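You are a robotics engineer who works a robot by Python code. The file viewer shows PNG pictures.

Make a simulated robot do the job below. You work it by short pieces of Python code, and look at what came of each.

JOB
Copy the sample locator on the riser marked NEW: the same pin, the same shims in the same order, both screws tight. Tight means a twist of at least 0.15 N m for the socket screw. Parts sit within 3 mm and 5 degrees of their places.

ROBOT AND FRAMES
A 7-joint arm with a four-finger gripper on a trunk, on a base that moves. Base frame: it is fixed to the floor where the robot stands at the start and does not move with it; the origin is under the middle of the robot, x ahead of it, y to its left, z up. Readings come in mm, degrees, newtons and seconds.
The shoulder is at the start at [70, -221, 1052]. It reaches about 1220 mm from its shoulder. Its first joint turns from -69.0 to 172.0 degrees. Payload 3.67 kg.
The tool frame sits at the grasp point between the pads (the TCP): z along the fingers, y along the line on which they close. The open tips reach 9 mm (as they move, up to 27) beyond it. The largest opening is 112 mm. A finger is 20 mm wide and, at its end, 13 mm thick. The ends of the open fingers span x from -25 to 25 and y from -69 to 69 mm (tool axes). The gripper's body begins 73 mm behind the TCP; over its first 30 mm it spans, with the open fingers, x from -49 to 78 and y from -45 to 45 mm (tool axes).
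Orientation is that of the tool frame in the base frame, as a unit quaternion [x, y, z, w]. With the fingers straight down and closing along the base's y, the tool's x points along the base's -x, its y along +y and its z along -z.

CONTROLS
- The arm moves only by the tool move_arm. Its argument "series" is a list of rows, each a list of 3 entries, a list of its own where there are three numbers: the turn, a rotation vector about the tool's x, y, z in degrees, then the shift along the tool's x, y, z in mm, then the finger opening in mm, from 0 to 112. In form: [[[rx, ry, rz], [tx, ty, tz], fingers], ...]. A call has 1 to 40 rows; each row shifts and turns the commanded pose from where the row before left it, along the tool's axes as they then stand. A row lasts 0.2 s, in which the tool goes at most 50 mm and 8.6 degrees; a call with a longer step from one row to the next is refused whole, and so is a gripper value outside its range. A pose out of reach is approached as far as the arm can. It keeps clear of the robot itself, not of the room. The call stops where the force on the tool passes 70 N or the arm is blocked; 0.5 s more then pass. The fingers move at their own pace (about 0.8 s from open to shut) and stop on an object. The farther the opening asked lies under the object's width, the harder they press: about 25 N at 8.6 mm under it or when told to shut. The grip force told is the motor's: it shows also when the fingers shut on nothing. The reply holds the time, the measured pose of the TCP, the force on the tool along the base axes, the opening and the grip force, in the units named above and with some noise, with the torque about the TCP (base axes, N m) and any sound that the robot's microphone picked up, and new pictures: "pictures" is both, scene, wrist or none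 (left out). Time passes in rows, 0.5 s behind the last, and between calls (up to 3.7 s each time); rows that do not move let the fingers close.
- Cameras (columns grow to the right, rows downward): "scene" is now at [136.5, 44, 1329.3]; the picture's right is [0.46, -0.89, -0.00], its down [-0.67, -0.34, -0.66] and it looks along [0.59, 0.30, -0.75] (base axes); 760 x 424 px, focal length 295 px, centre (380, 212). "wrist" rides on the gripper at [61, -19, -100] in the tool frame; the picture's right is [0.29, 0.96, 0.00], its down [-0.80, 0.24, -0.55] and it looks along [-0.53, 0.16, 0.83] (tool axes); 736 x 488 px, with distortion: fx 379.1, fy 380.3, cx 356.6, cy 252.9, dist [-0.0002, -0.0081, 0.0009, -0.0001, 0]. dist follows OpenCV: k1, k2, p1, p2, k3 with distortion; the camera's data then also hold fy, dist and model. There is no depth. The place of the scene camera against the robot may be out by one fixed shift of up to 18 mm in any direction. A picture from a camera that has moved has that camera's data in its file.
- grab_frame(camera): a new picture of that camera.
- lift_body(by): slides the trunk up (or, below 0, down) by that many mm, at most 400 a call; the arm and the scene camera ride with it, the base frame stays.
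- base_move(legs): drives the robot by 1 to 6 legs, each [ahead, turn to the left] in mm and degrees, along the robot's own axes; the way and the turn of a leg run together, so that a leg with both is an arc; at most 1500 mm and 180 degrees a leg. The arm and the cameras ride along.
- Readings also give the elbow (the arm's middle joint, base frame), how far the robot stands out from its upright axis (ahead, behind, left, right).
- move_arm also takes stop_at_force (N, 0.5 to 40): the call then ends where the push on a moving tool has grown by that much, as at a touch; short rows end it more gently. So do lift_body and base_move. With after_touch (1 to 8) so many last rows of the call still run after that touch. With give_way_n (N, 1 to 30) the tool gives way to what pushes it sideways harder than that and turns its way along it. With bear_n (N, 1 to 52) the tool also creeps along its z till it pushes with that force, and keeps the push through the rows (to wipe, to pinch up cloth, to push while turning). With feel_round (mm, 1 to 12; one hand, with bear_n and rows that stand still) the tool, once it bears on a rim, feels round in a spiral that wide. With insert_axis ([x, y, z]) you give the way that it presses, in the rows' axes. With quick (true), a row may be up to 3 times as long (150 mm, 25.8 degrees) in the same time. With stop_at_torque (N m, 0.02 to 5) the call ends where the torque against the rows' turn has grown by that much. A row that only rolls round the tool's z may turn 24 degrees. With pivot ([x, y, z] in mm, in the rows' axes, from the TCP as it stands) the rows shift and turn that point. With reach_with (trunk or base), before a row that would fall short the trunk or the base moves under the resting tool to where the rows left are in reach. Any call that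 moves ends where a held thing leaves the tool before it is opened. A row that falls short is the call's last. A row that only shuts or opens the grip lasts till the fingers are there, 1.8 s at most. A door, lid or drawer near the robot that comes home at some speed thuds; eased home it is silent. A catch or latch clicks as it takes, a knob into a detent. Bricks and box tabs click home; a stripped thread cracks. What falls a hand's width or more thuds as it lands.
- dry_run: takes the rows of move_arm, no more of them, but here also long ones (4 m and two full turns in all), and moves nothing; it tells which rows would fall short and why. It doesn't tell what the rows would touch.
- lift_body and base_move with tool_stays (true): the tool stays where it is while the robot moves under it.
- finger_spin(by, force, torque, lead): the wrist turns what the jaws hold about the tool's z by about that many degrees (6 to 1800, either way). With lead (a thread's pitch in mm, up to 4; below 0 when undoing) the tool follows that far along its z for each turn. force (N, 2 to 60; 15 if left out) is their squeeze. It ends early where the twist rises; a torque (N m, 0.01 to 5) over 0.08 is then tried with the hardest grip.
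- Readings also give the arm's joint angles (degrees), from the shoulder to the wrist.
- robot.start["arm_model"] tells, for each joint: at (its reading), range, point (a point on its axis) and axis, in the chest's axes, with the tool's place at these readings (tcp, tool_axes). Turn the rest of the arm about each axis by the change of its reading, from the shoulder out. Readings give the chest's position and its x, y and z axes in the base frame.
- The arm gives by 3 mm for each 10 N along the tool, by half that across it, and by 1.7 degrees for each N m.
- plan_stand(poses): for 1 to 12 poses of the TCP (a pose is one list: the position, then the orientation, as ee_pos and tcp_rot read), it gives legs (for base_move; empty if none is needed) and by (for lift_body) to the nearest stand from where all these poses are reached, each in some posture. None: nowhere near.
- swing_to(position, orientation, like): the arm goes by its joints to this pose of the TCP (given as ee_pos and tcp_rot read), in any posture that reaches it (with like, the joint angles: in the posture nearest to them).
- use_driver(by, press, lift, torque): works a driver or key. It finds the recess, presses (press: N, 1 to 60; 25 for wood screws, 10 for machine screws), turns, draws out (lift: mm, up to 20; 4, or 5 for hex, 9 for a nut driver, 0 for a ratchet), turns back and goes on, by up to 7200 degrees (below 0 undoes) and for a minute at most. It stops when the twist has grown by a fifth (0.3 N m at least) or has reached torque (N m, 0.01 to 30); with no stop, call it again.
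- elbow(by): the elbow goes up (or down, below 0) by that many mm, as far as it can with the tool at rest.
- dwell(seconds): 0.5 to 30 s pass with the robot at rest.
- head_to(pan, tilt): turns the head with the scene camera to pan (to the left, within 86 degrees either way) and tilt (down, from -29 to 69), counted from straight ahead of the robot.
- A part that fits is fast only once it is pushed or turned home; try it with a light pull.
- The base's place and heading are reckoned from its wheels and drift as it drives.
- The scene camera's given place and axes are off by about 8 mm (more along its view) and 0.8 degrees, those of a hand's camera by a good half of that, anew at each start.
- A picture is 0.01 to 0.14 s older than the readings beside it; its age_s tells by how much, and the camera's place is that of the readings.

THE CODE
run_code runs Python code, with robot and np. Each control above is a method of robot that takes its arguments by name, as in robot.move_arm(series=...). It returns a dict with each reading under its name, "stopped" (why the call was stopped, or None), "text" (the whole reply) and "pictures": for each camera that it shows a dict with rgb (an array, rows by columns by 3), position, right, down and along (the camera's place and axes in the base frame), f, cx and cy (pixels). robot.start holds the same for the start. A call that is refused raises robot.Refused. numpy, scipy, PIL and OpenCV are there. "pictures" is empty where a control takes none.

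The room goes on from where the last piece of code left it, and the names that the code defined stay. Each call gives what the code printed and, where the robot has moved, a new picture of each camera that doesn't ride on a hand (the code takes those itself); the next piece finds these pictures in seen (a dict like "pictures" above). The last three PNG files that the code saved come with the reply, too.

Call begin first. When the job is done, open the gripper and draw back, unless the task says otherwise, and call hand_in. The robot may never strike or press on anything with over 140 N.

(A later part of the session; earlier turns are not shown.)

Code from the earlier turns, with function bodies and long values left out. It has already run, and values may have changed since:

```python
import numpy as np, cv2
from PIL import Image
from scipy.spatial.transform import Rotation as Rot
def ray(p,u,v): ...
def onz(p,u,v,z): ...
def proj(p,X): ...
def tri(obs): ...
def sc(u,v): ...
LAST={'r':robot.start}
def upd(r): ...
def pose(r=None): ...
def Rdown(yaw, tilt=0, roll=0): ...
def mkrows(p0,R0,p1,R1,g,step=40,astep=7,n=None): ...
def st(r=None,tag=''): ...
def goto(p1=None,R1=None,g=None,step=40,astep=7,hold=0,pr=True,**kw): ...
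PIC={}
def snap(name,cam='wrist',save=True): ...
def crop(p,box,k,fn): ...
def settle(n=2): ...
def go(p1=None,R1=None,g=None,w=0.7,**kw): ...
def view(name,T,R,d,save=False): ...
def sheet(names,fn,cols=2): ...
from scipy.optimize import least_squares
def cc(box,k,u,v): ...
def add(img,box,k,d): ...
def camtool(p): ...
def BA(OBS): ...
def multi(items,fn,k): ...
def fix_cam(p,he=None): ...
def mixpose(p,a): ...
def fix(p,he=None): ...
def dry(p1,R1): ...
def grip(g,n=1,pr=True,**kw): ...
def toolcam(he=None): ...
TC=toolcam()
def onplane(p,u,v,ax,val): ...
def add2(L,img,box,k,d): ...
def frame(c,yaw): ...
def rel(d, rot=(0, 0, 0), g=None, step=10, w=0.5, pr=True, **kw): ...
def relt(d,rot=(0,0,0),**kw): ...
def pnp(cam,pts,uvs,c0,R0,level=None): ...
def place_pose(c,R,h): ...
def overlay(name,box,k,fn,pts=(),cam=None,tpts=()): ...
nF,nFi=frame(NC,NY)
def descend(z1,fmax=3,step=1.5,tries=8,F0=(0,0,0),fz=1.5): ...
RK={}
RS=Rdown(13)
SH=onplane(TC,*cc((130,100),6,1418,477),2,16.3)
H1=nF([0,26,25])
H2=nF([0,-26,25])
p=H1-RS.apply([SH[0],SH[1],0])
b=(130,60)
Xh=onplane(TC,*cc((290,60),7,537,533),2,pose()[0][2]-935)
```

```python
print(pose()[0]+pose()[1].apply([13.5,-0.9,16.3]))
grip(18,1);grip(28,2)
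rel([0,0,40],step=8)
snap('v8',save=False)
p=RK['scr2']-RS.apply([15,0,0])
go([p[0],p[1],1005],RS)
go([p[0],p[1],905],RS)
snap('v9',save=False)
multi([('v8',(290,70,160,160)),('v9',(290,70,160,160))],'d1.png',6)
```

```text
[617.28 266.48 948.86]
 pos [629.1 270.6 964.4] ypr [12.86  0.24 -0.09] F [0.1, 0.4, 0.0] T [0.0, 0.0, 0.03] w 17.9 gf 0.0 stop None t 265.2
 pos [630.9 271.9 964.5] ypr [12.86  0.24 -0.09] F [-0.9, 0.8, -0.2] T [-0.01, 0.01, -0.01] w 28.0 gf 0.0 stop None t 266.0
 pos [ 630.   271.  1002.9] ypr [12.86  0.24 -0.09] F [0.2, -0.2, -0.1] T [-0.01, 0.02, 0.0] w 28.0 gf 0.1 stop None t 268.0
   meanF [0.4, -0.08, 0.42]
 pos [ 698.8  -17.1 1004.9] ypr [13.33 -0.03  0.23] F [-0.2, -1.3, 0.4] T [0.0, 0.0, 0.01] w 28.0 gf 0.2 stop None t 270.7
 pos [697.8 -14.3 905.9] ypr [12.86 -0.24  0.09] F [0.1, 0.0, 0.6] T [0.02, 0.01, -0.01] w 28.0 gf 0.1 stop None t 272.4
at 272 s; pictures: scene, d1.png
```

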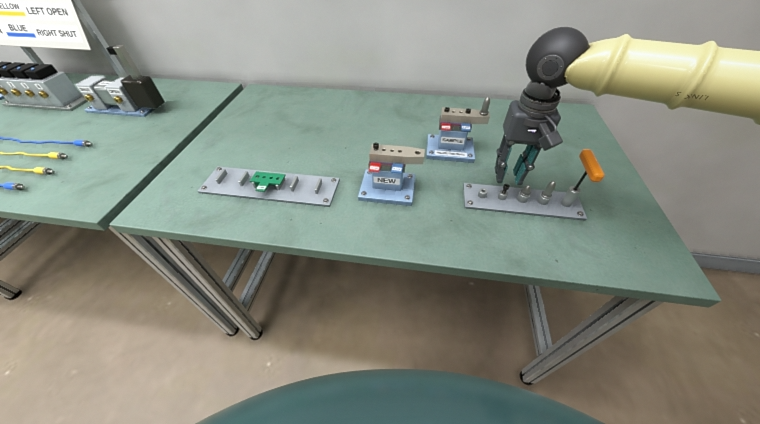

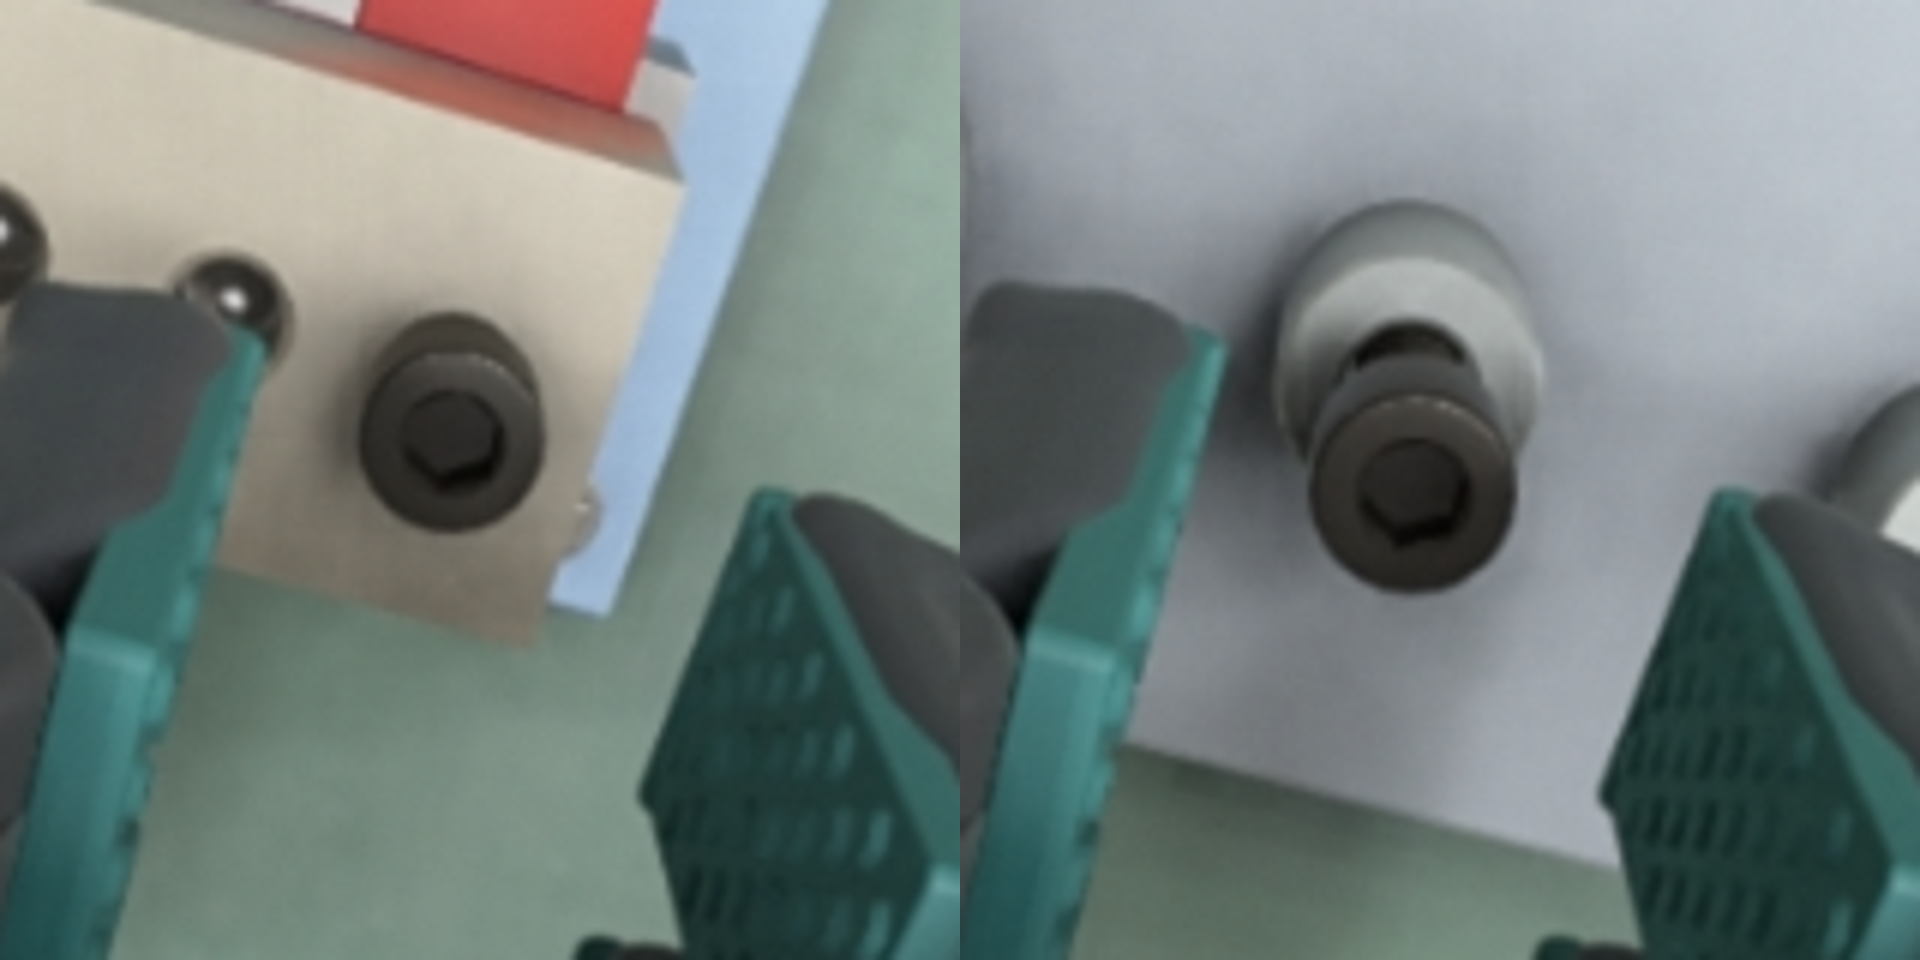

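```python
X=onplane(TC,*cc((130,70),6,1414,493),2,pose()[0][2]-866);print(X)
relt([X[0]-15,X[1]+0.6,0],g=24)
r=rel([0,0,882-pose()[0][2]],step=4,stop_at_force=4)
if not r['stopped']:
    grip(18,1);grip(3,3);upd(robot.dwell(seconds=0.5));st();print(LAST['r']['mean force'])
    zs=pose()[0][2]-866
    snap('v3',save=False)
    r=rel([0,0,30],step=4,stop_at_force=6)
    rel([0,0,100],step=20)
    p=H2-RS.apply([14.5,-0.7,0])
    go([p[0],p[1],1008],RS,step=25)
    snap('v5',save=False)
    multi([('v3',(290,60,160,200)),('v5',(290,60,160,200))],'d1.png',6)
```

```text
[15.01 -0.81 39.9 ]
 pos [697.7 -14.  905.4] ypr [12.86 -0.24  0.09] F [-0.6, 0.0, -0.3] T [0.04, -0.04, -0.02] w 23.9 gf 0.0 stop None t 273.5
   meanF [-0.09, -0.81, -0.09]
 pos [699.1 -15.4 882.6] ypr [12.86 -0.24  0.09] F [-0.6, -0.3, 0.0] T [0.0, -0.01, 0.01] w 23.9 gf 0.1 stop None t 275.9
   meanF [0.07, -0.04, 0.15]
 pos [698.3 -13.8 882.4] ypr [12.86 -0.13  0.1 ] F [0.4, 0.1, 0.4] T [0.0, 0.02, -0.02] w 18.2 gf 0.1 stop None t 276.2
 pos [698.5 -13.8 882.4] ypr [12.86 -0.23 -0.03] F [-0.3, 0.0, 0.0] T [0.03, 0.02, 0.0] w 13.2 gf 20.3 stop None t 277.2
 pos [698.5 -13.8 882.4] ypr [12.86 -0.23 -0.03] F [-0.1, -0.3, -0.5] T [-0.04, 0.01, 0.0] w 13.2 gf 20.3 stop None t 277.7
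[0.0, -0.25, -0.03]
 pos [695.9 -15.  911.7] ypr [12.86 -0.23 -0.03] F [0.0, 0.3, -1.4] T [0.03, 0.02, 0.02] w 13.2 gf 20.3 stop None t 280.2
   meanF [-0.13, 0.01, -0.34]
 pos [ 698.8  -12.7 1011.3] ypr [12.74 -0.22 -0.14] F [1.1, 0.0, -0.2] T [0.01, -0.01, 0.0] w 13.2 gf 19.5 stop None t 282.2
   meanF [0.11, -0.16, -0.18]
 pos [ 641.7  220.  1007.8] ypr [13.21 -0.11 -0.01] F [-0.5, 0.2, -0.5] T [0.02, 0.01, -0.02] w 13.2 gf 19.5 stop None t 285.4
at 285 s; pictures: scene, d1.png
```

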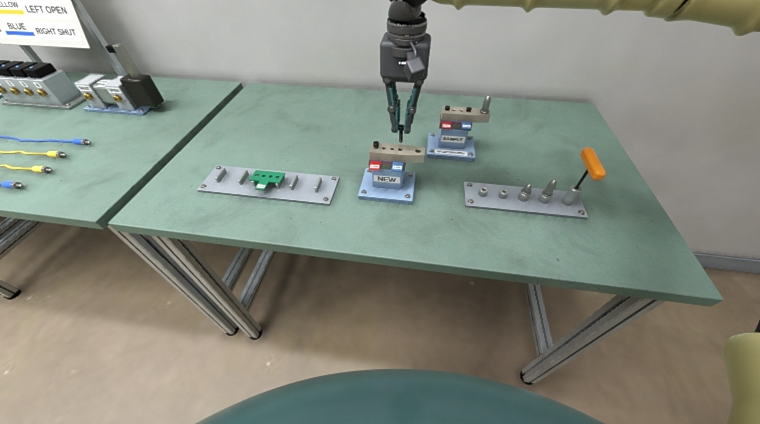

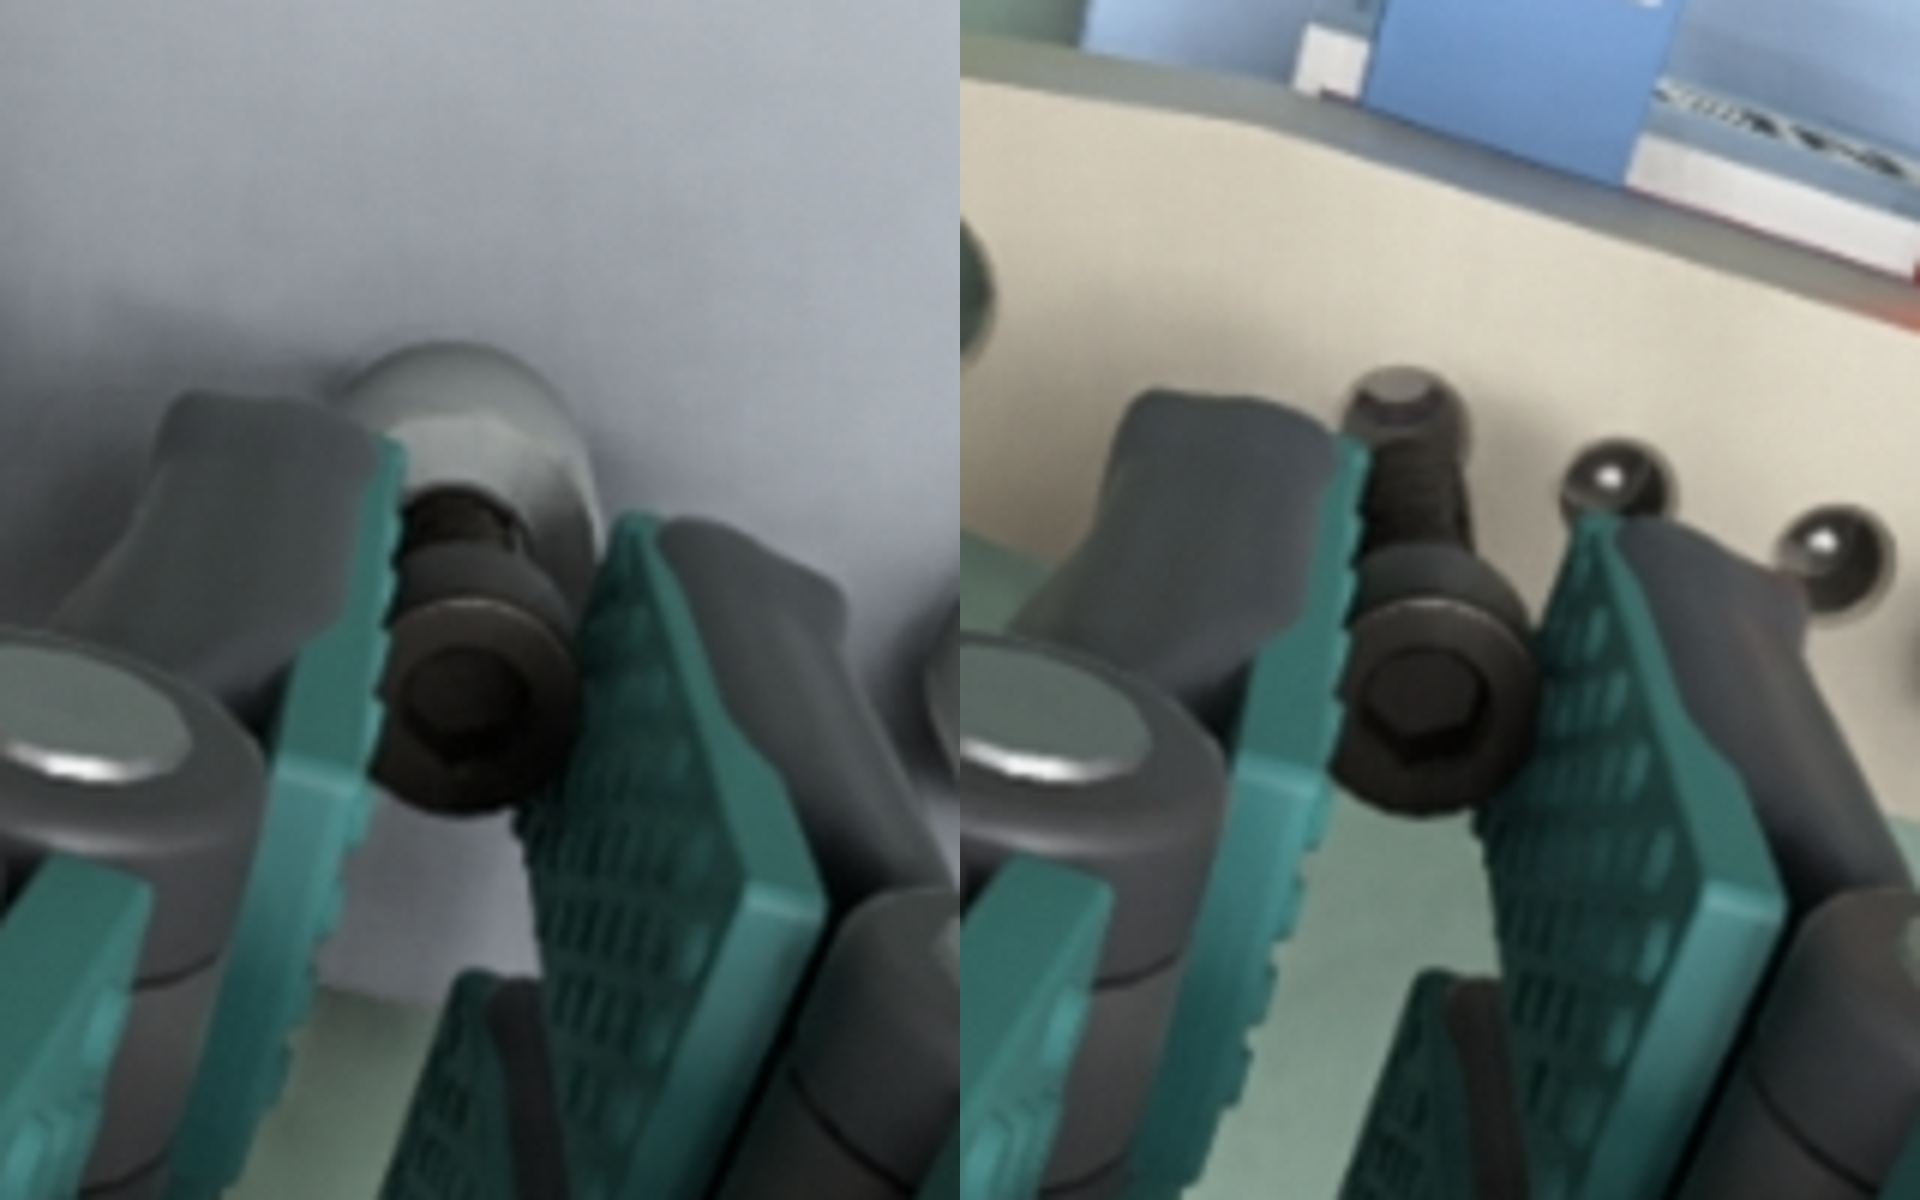

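```python
b=(130,60)
SH=onplane(TC,*cc(b,6,1424,707),2,16.3);Xh=onplane(TC,*cc(b,6,1405,434),2,pose()[0][2]-935);print(SH,Xh)
relt([Xh[0]-SH[0],Xh[1]-SH[1],0])
r=rel([0,0,994-pose()[0][2]],step=4,stop_at_force=3)
snap('v6',save=False)
r=rel([0,0,-33],step=1.5,stop_at_force=4)
snap('v7',save=False)
multi([('v6',(290,60,160,160)),('v7',(290,60,160,160))],'d1.png',6)
```

```text
[14.77 -0.57 16.3 ] [12.84 -0.29 72.8 ]
 pos [ 644.1  220.8 1007.8] ypr [13.21 -0.11 -0.01] F [0.3, 0.4, -0.5] T [0.0, 0.01, -0.01] w 13.2 gf 20.3 stop None t 286.3
   meanF [-0.01, -0.07, -0.23]
 pos [643.3 221.5 995.1] ypr [13.21 -0.11 -0.01] F [0.9, -0.1, -0.9] T [0.0, 0.02, -0.01] w 13.2 gf 19.7 stop None t 288.0
   meanF [0.04, 0.03, -0.07]
STOP pos [643.7 220.1 963.2] ypr [13.21 -0.11 -0.01] F [1.4, -2.3, -0.1] T [-0.07, 0.0, 0.07] w 13.2 gf 20.0 stop stopped in row 22: the force on the tool changed by as much as was asked; the commanded pose now lies on the row's line, as far along as the tool got t 293.1
 pos [643.7 220.1 963.2] ypr [13.21 -0.11 -0.01] F [1.4, -2.3, 0.6] T [-0.04, -0.02, 0.04] w 13.2 gf 20.1 stop None t 293.6
   meanF [1.04, -2.5, 0.59]
at 294 s; pictures: scene, d1.png
```

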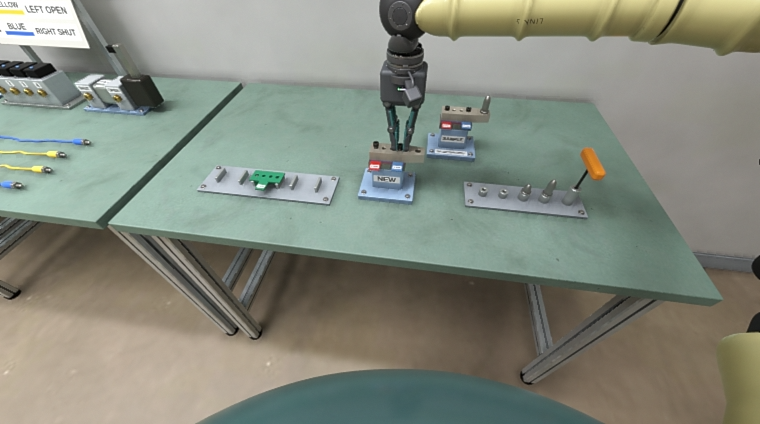

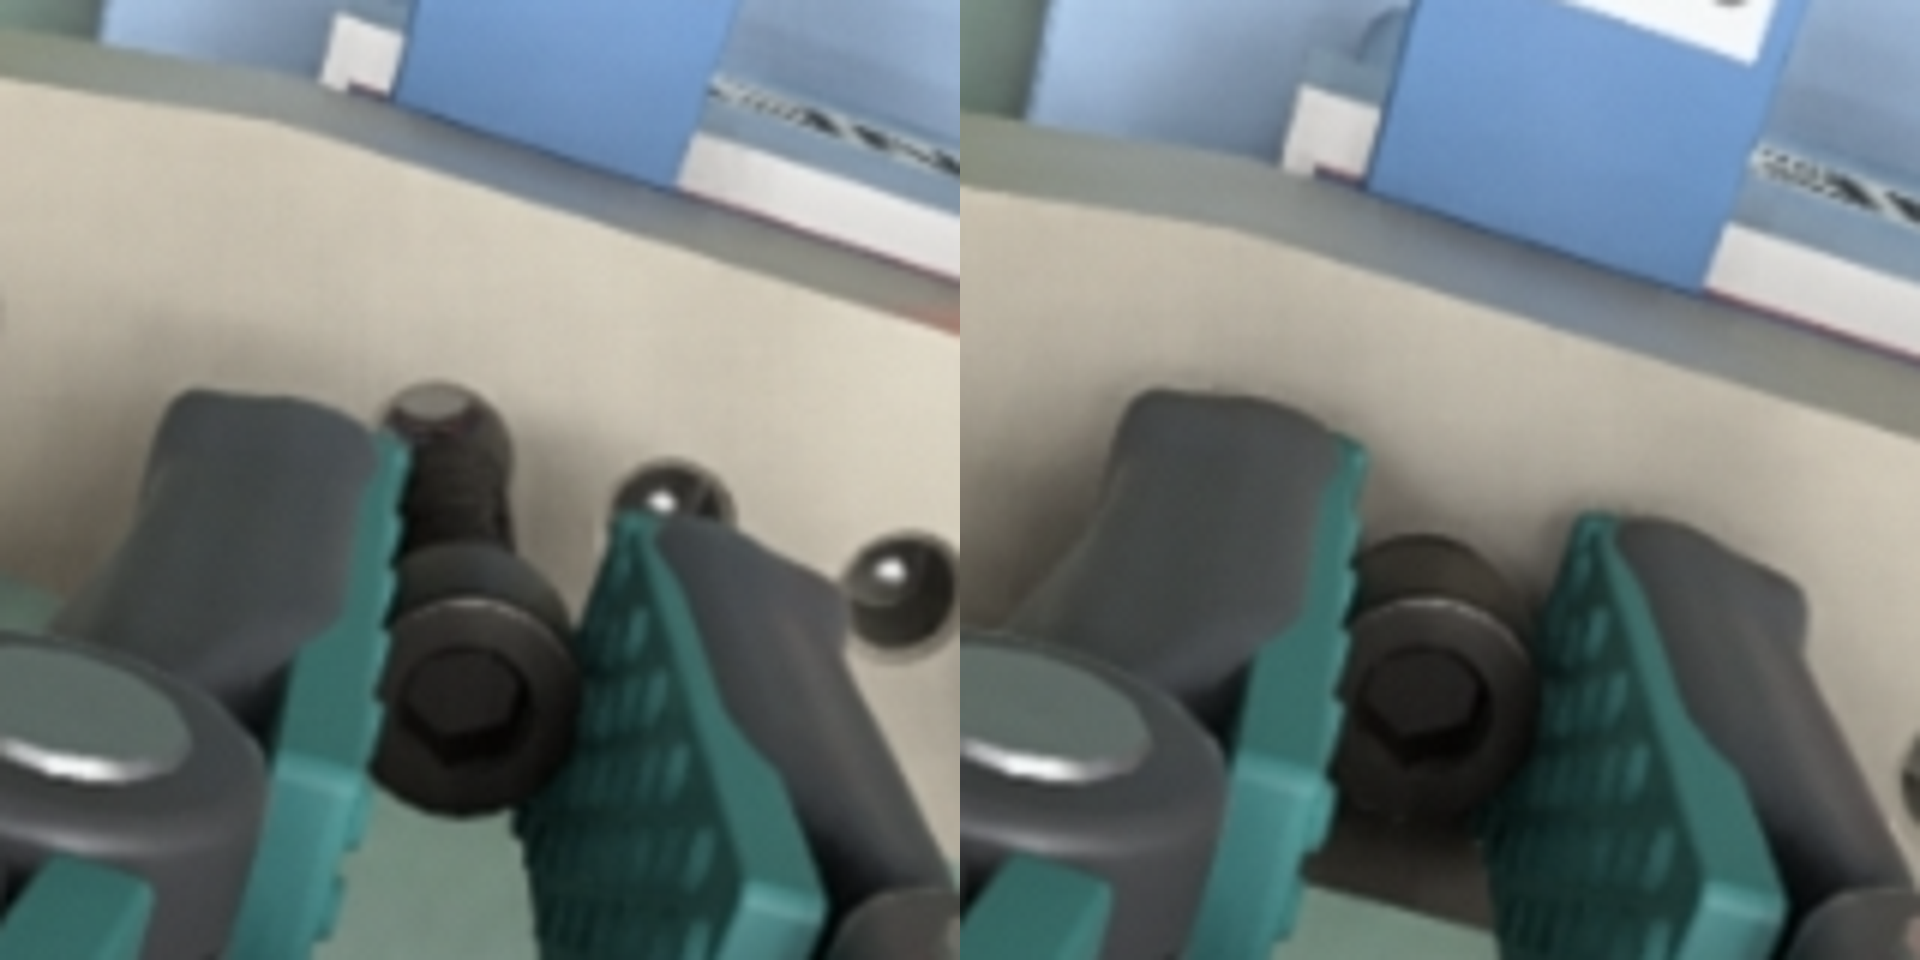

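```python
print(pose()[0]+pose()[1].apply([14.8,-0.6,16.3]))
grip(18,1);grip(28,2)
rel([0,0,60],step=8)
go([600,200,1030],RS,g=112)
view('q0',nF([0,-5,25]),Rdown(13,-35),70)
go([620,60,1070],RS)
KC=np.array([714,-152,920.])
view('q1',KC,Rdown(13,-25),150)
view('q2',KC+[0,0,30],Rdown(13,20),110)
view('q3',KC,Rdown(-77,-20),150)
sheet(['q0','q1','q2','q3'],'c.png')
```

```text
[629.46 216.14 946.87]
 pos [643.5 221.6 962.6] ypr [13.33  0.01 -0.11] F [0.5, 0.4, -0.7] T [0.01, -0.02, -0.04] w 17.7 gf 0.0 stop None t 294.1
 pos [643.  220.3 963.3] ypr [13.21 -0.01  0.11] F [0.5, -0.3, 0.6] T [-0.03, 0.0, -0.02] w 28.1 gf 0.2 stop None t 295.2
 pos [ 643.9  221.1 1022.9] ypr [13.21  0.    0.  ] F [-0.2, 0.0, -0.4] T [-0.01, 0.01, 0.02] w 28.1 gf 0.0 stop None t 297.7
   meanF [-0.14, 0.32, 0.23]
 pos [ 599.8  200.2 1030.7] ypr [12.74  0.23  0.03] F [0.5, -0.5, 0.0] T [0.02, -0.03, -0.01] w 111.5 gf 0.0 stop None t 299.2
 pos [564.3 211.4 961.3] ypr [ 13.07 -35.17   0.2 ] F [-0.1, 0.1, 0.0] T [0.01, -0.02, 0.02] w 111.5 gf 0.0 stop None t 301.8
 pos [ 618.8   58.9 1070.3] ypr [13.21 -0.11 -0.01] F [0.6, 0.2, -0.1] T [0.0, -0.01, 0.0] w 111.5 gf 0.0 stop None t 304.1
 pos [ 598.6 -202.5 1000.9] ypr [ 13.13 -24.96  -0.32] F [1.0, 0.4, 0.4] T [-0.02, 0.03, -0.01] w 111.5 gf 0.1 stop None t 307.0
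 pos [ 695.8 -173.9 1055.6] ypr [12.87 20.01  0.29] F [0.5, 0.9, -0.1] T [-0.02, 0.0, -0.01] w 111.5 gf 0.1 stop None t 310.0
 pos [ 663.9  -42.3 1010.1] ypr [-77.01 -20.02   0.18] F [0.1, -0.3, -0.8] T [0.02, 0.04, -0.02] w 111.5 gf 0.0 stop None t 314.3
at 314 s; pictures: scene, c.png
```

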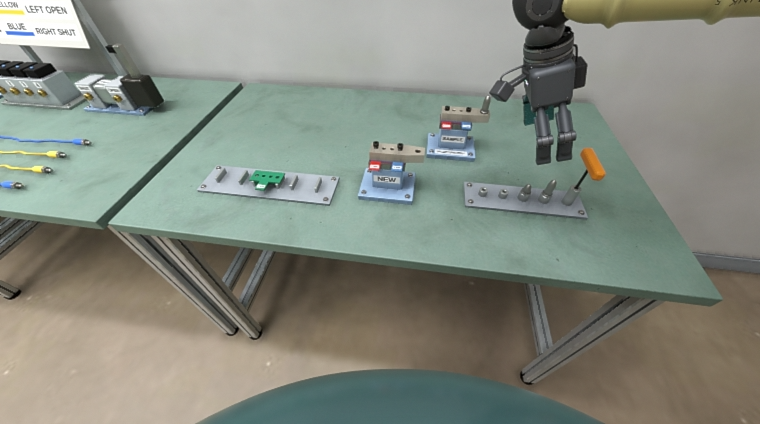

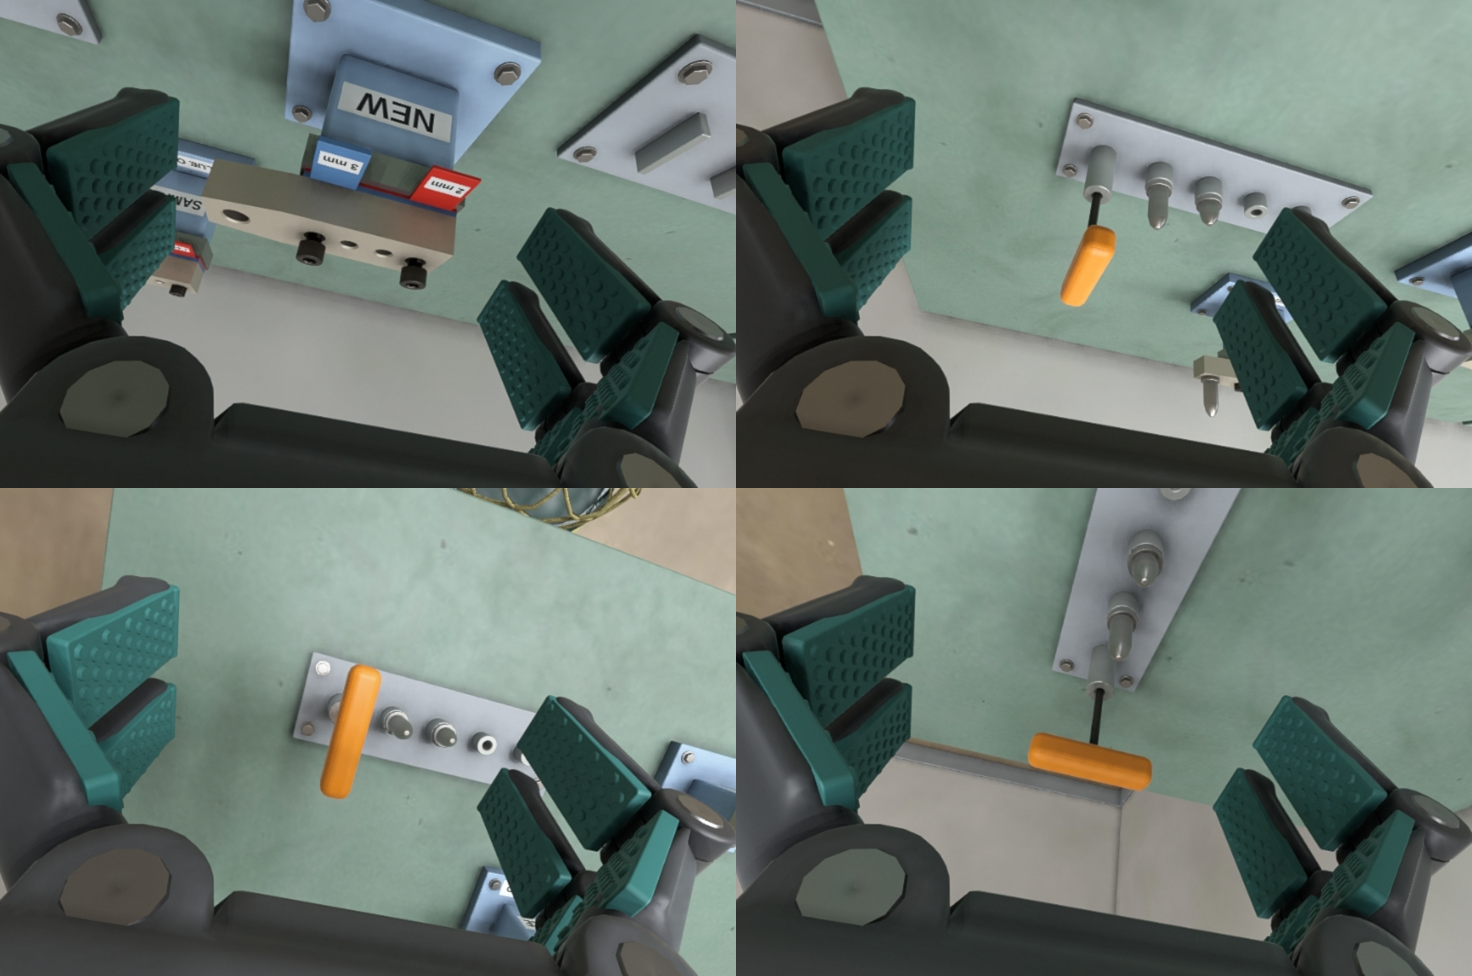

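```python
def omask(n):
    hsv=cv2.cvtColor(PIC[n]['rgb'],cv2.COLOR_RGB2HSV)
    m=((hsv[...,0]>5)&(hsv[...,0]<25)&(hsv[...,1]>140)&(hsv[...,2]>90)).astype(np.uint8)
    k,l,s_,_=cv2.connectedComponentsWithStats(m); i=1+np.argmax(s_[1:,4]); return (l==i)
ang=np.linspace(0,2*np.pi,48,endpoint=False);DIR=np.stack([np.cos(ang),np.sin(ang)],1)
SUP={}
for n in ['q1','q2','q3']:
    m=omask(n);yx=np.argwhere(m)[:,::-1];SUP[n]=(yx@DIR.T).max(0)+0.4
sph=np.array([[np.cos(a)*np.cos(e),np.sin(a)*np.cos(e),np.sin(e)] for a in np.linspace(0,2*np.pi,24,endpoint=False) for e in np.linspace(-np.pi/2,np.pi/2,13)])
def hpts(x):
    c,yaw,L,W,H,r=x[:3],*x[3:8]
    box=np.array([[i*(L/2-r),j*(W/2-r),k*(H/2-r)] for i in(-1,1) for j in(-1,1) for k in(-1,1)])
    P=(box[:,None]+r*sph[None]).reshape(-1,3)
    return c+Rot.from_euler('z',yaw,degrees=True).apply(P)
cams={n:fix(n) for n in SUP}
s_=least_squares(lambda x: np.concatenate([(proj(cams[n],hpts(x))@DIR.T).max(0)-SUP[n] for n in SUP]),[714,-150,945,13,80,18,20,5])
print(s_.x,np.sqrt(np.mean(s_.fun**2)))
KH=s_.x
multi([('q1',(310,130,90,190)),('q3',(285,130,140,190))],'d1.png',7)
crop('q0',(270,200,460,300),8,'d2.png')
```

```text
[ 715.79 -154.51  939.47   13.17   83.54   18.45   21.16    6.42] 0.45028278837864233
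at 314 s; pictures: d1.png, d2.png
```

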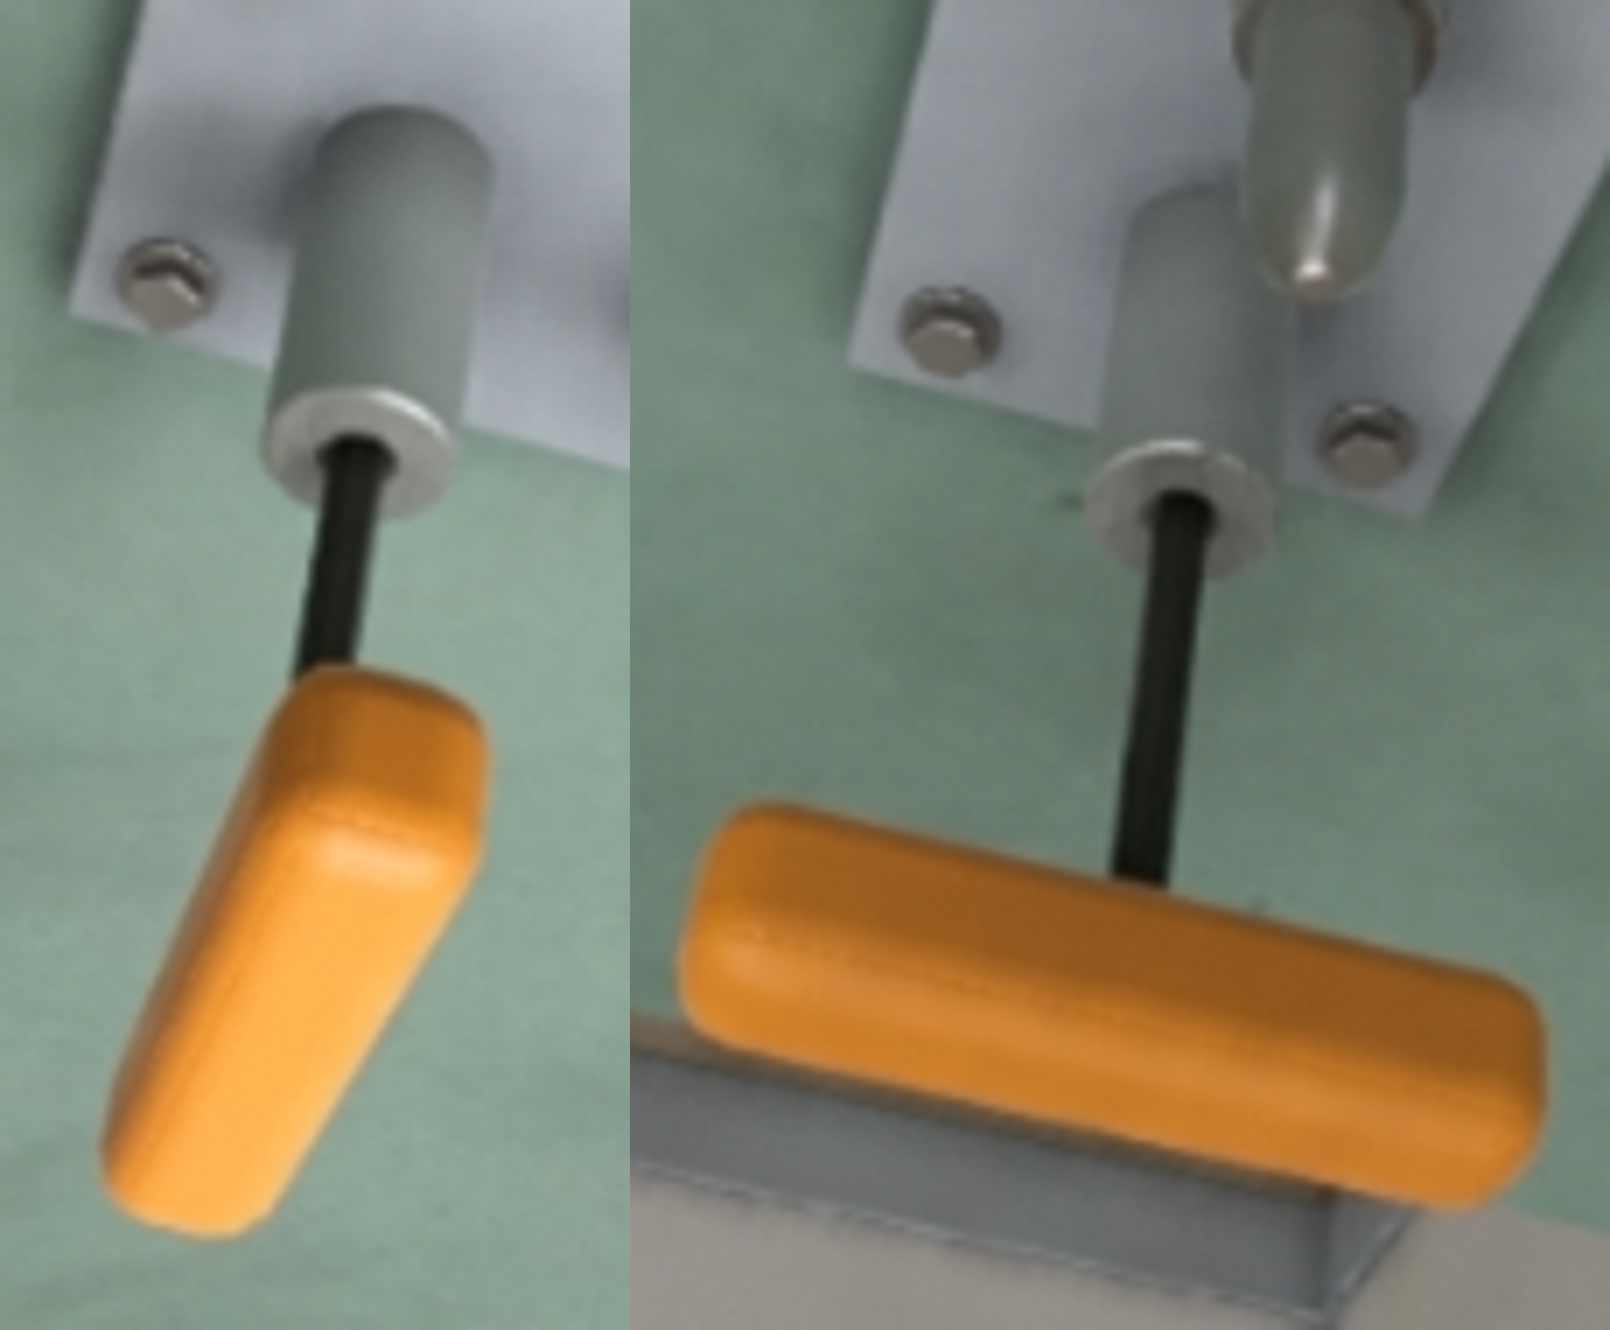

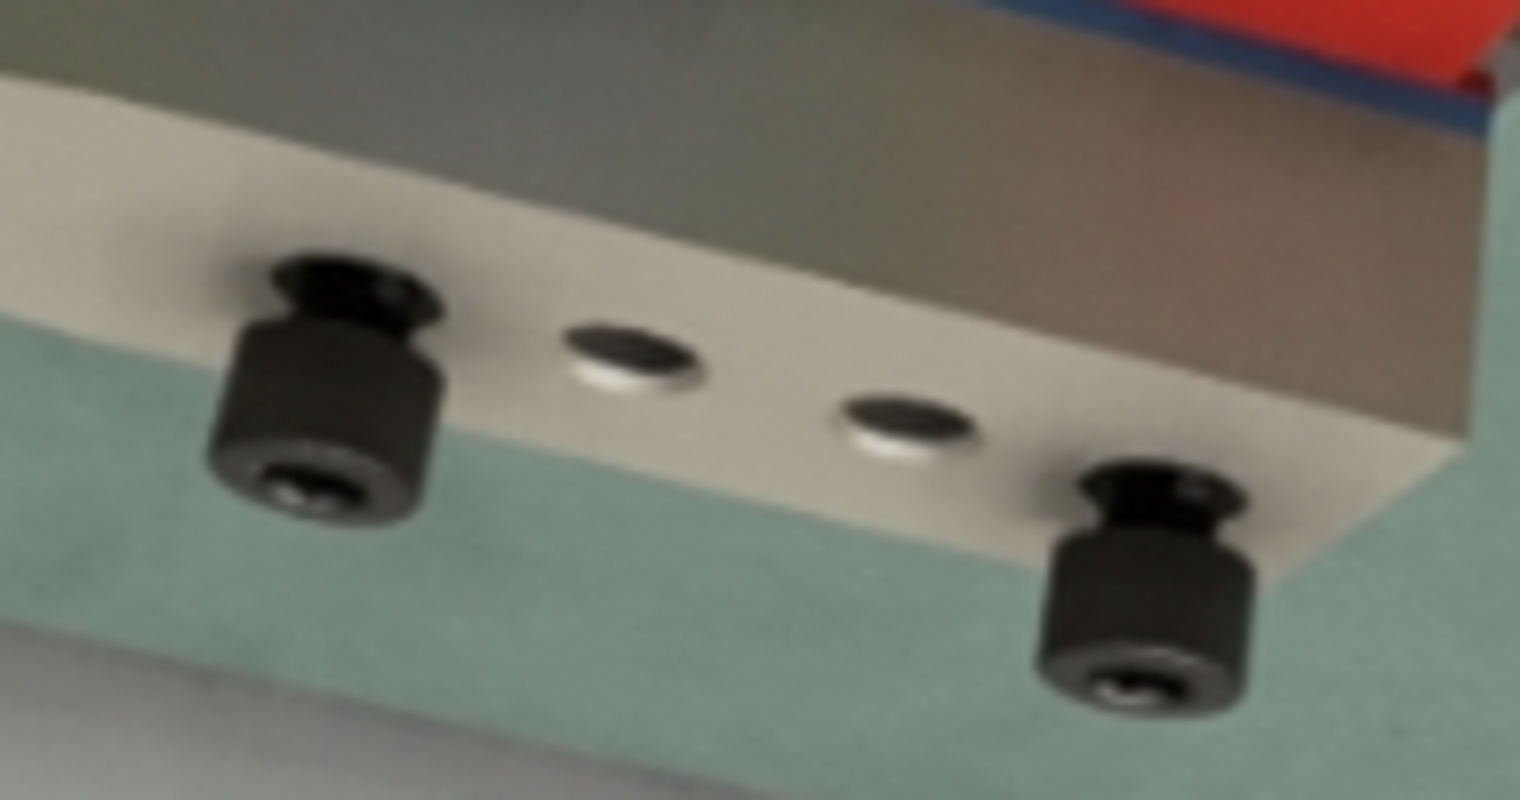

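```python
KB,e=tri([(fix('q1'),*cc((310,130),7,359,456)),(fix('q3'),*cc((285-90,130),7,1181,510))]);print(KB,e)
RK_=Rdown(13.2)
go([680,-100,1050],Rdown(-30),g=44)
go([KH[0],KH[1],1030],RK_)
go([KH[0],KH[1],990],RK_)
snap('q4')
def fithandle(n,z0):
    m=omask(n);yx=np.argwhere(m)[:,::-1];sup=(yx@DIR.T).max(0)+0.4
    def hp(x): return hpts(np.r_[x[:4],KH[4:]])
    s_=least_squares(lambda x:(proj(TC,hp(x))@DIR.T).max(0)-sup,[0,0,z0,0],loss='soft_l1')
    print(s_.x,np.sqrt(np.mean(s_.fun**2)));return s_.x
fh=fithandle('q4',50)
```

```text
[ 715.71 -153.91  873.09] [array([ 0.1, -0.2]), array([0.1, 0.2])]
 pos [ 679.9 -100.  1050.5] ypr [-29.91   0.08  -0.14] F [-1.2, -0.2, -0.4] T [-0.02, 0.0, -0.04] w 44.0 gf 0.1 stop None t 317.0
 pos [ 714.5 -154.1 1029.1] ypr [13.21 -0.24  0.09] F [-0.1, 0.3, -0.2] T [0.0, 0.03, 0.0] w 44.0 gf 0.0 stop None t 319.5
 pos [ 715.4 -154.7  990.1] ypr [13.09  0.34  0.04] F [0.5, -0.5, 0.4] T [0.01, 0.01, -0.01] w 44.0 gf 0.1 stop None t 320.8
[-0.62  0.49 50.94  0.14] 0.29429280996425616
at 321 s; pictures: scene, q4.png
```

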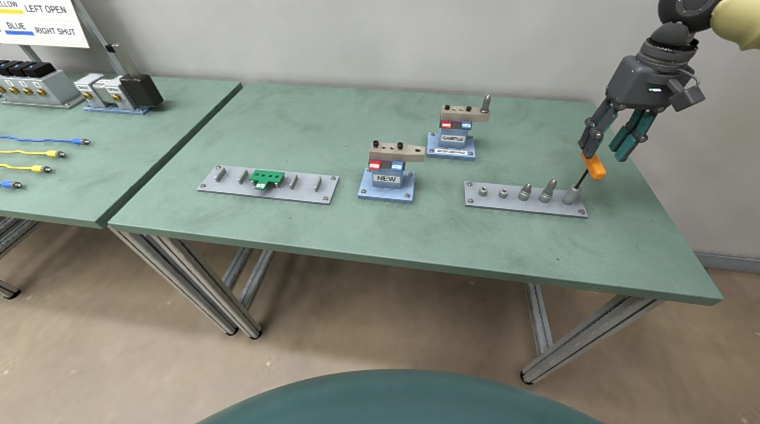

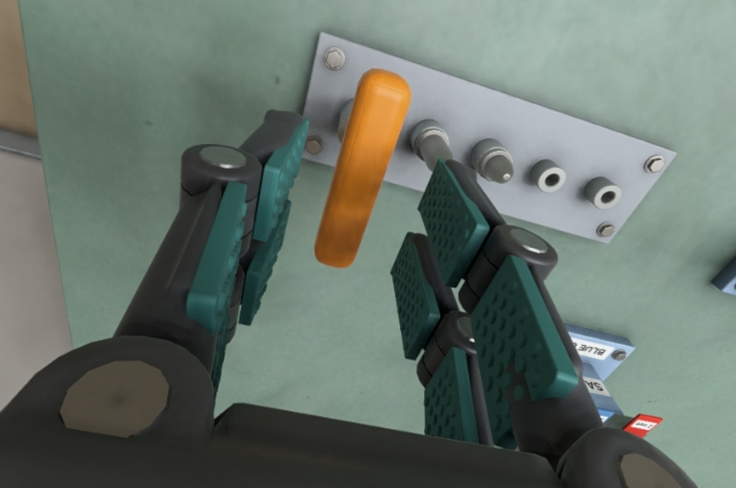

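```python
relt([fh[0]-0.1,fh[1]+0.55,0],rot=(0,0,fh[3]),g=34)
r=rel([0,0,-43],step=6,stop_at_force=4)
snap('q5',save=False);fh=fithandle('q5',8)
if not r['stopped']:
    relt([fh[0]-0.1,fh[1]+0.55,0])
    grip(24,1);grip(0,3);upd(robot.dwell(seconds=0.5));st();print(LAST['r']['mean force'])
    snap('q6');fh=fithandle('q6',8)
    PKEY=pose()
```

```text
pos [ 716.9 -154.3  990.3] ypr [13.1   0.39 -0.42] F [-0.5, -1.0, 0.2] T [0.02, -0.01, 0.01] w 34.0 gf 0.1 stop None t 322.0
   meanF [-0.33, 0.1, 0.28]
 pos [ 715.5 -154.4  947. ] ypr [13.1   0.39 -0.42] F [-0.8, 0.0, 0.2] T [0.0, -0.02, -0.02] w 34.0 gf 0.0 stop None t 324.7
   meanF [0.1, -0.03, 0.39]
[-0.03  0.71  7.67  0.16] 0.3875226158328264
 pos [ 714.6 -152.8  947. ] ypr [13.1   0.39 -0.42] F [0.1, -0.1, -0.3] T [-0.02, -0.01, 0.01] w 34.0 gf 0.0 stop None t 325.8
   meanF [0.27, 0.15, -0.47]
 pos [ 715.  -152.7  946.8] ypr [13.1   0.37 -0.19] F [0.4, -0.5, 0.0] T [0.0, 0.03, 0.02] w 23.8 gf 0.0 stop None t 326.3
 pos [ 714.6 -153.2  947.2] ypr [13.1   0.38 -0.3 ] F [0.9, 0.0, 0.7] T [-0.01, -0.02, -0.01] w 19.7 gf 24.5 stop None t 327.3
 pos [ 714.6 -153.2  947.2] ypr [13.1   0.38 -0.3 ] F [0.6, -0.5, 1.5] T [-0.02, -0.03, -0.03] w 19.7 gf 24.9 stop None t 327.8
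[0.57, -0.13, 0.73]
[ 0.76 -0.48  8.01  0.11] 0.3828710673412492
at 328 s; pictures: scene, q6.png
```

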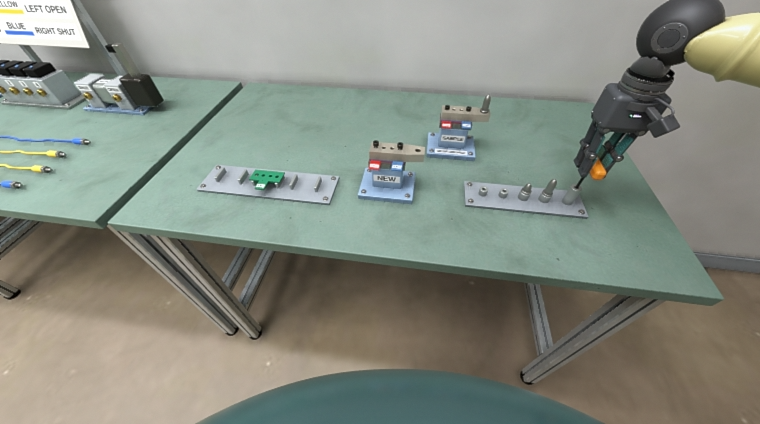

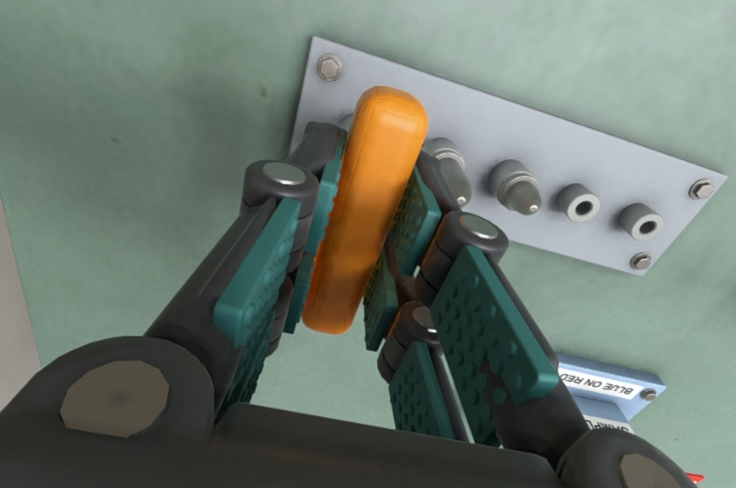

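```python
r=rel([0,0,60],step=5,stop_at_force=8)
if not r['stopped']:
    rel([0,0,110],step=25)
    PC=np.array([390,60,1170.])
    go([520,0,1150],Rdown(0))
    go(PC,Rdown(20))
    for i,y in enumerate((20,-70,-160,-250)):
        go(PC,Rdown(y),astep=8); snap('t%d'%i,'scene',save=False)
    print(LAST['r']['text'])
    sheet(['t0','t1','t2','t3'],'c.png')
```

```text
pos [ 716.8 -152.2 1006.4] ypr [13.21  0.38 -0.3 ] F [0.4, 0.3, -0.2] T [0.0, -0.03, -0.01] w 19.7 gf 24.6 stop None t 331.2
   meanF [0.07, -0.09, -0.22]
 pos [ 715.9 -153.1 1117.5] ypr [12.97  0.38 -0.3 ] F [-1.2, 0.6, 0.1] T [0.05, 0.03, -0.03] w 19.7 gf 25.0 stop None t 333.1
   meanF [-0.12, 0.11, -0.14]
 pos [ 520.5    0.3 1148.8] ypr [ 0.11 -0.    0.11] F [-0.1, -0.1, -1.2] T [0.0, 0.02, 0.02] w 19.7 gf 25.1 stop None t 335.6
 pos [ 390.7   59.6 1169.6] ypr [19.81 -0.28  0.3 ] F [0.2, 0.1, 0.6] T [0.02, 0.01, 0.01] w 19.7 gf 24.7 stop None t 337.5
 pos [ 389.3   60.6 1171.1] ypr [19.92  0.17 -0.32] F [-0.3, 0.2, -0.2] T [0.01, -0.01, -0.01] w 19.7 gf 25.0 stop None t 338.6
 pos [ 390.2   59.9 1171.1] ypr [-69.64   0.12  -0.22] F [-0.3, -0.5, -0.8] T [0.03, 0.01, -0.03] w 19.7 gf 24.7 stop None t 342.3
 pos [ 391.1   59.1 1168.2] ypr [-160.19    0.15   -0.21] F [-0.5, 0.3, -1.6] T [-0.02, -0.02, 0.02] w 19.7 gf 24.2 stop None t 345.9
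 pos [ 389.6   58.7 1171.9] ypr [110.2   -0.07  -0.09] F [-0.7, 0.3, 0.0] T [0.02, -0.02, 0.0] w 19.7 gf 24.9 stop None t 349.4
t: 349.4
ee_pos: [389.6, 58.7, 1171.9]
tcp_rot: [0.82, -0.572, 0.0, -0.001]
ft_force: [-0.7, 0.3, 0.0]
mean force: [-0.21, -0.12, -0.86]
ft_torque: [0.02, -0.02, 0.0]
width: 19.7
gripper_force: 24.9
joint angles: [159.9, 41.8, 65.3, 131.4, 144.4, 81.8, 165.6]
elbow: [417.4, -419.0, 1428.3]
trunk travel left (down, up): [-500.0, 340.0]
robot x, y, heading: [-1.5, 1.6, 22.1]
stands out: [436.0, 280.0, 300.0, 634.0]
chest position: [0.5, -0.7, 1052.8]
chest axes: [[0.9259, 0.3778, -0.0001], [-0.3778, 0.9259, 0.0004], [0.0002, -0.0004, 1.0]]
head pan, tilt: [0.0, 48.0]
at 349 s; pictures: scene, c.png
```

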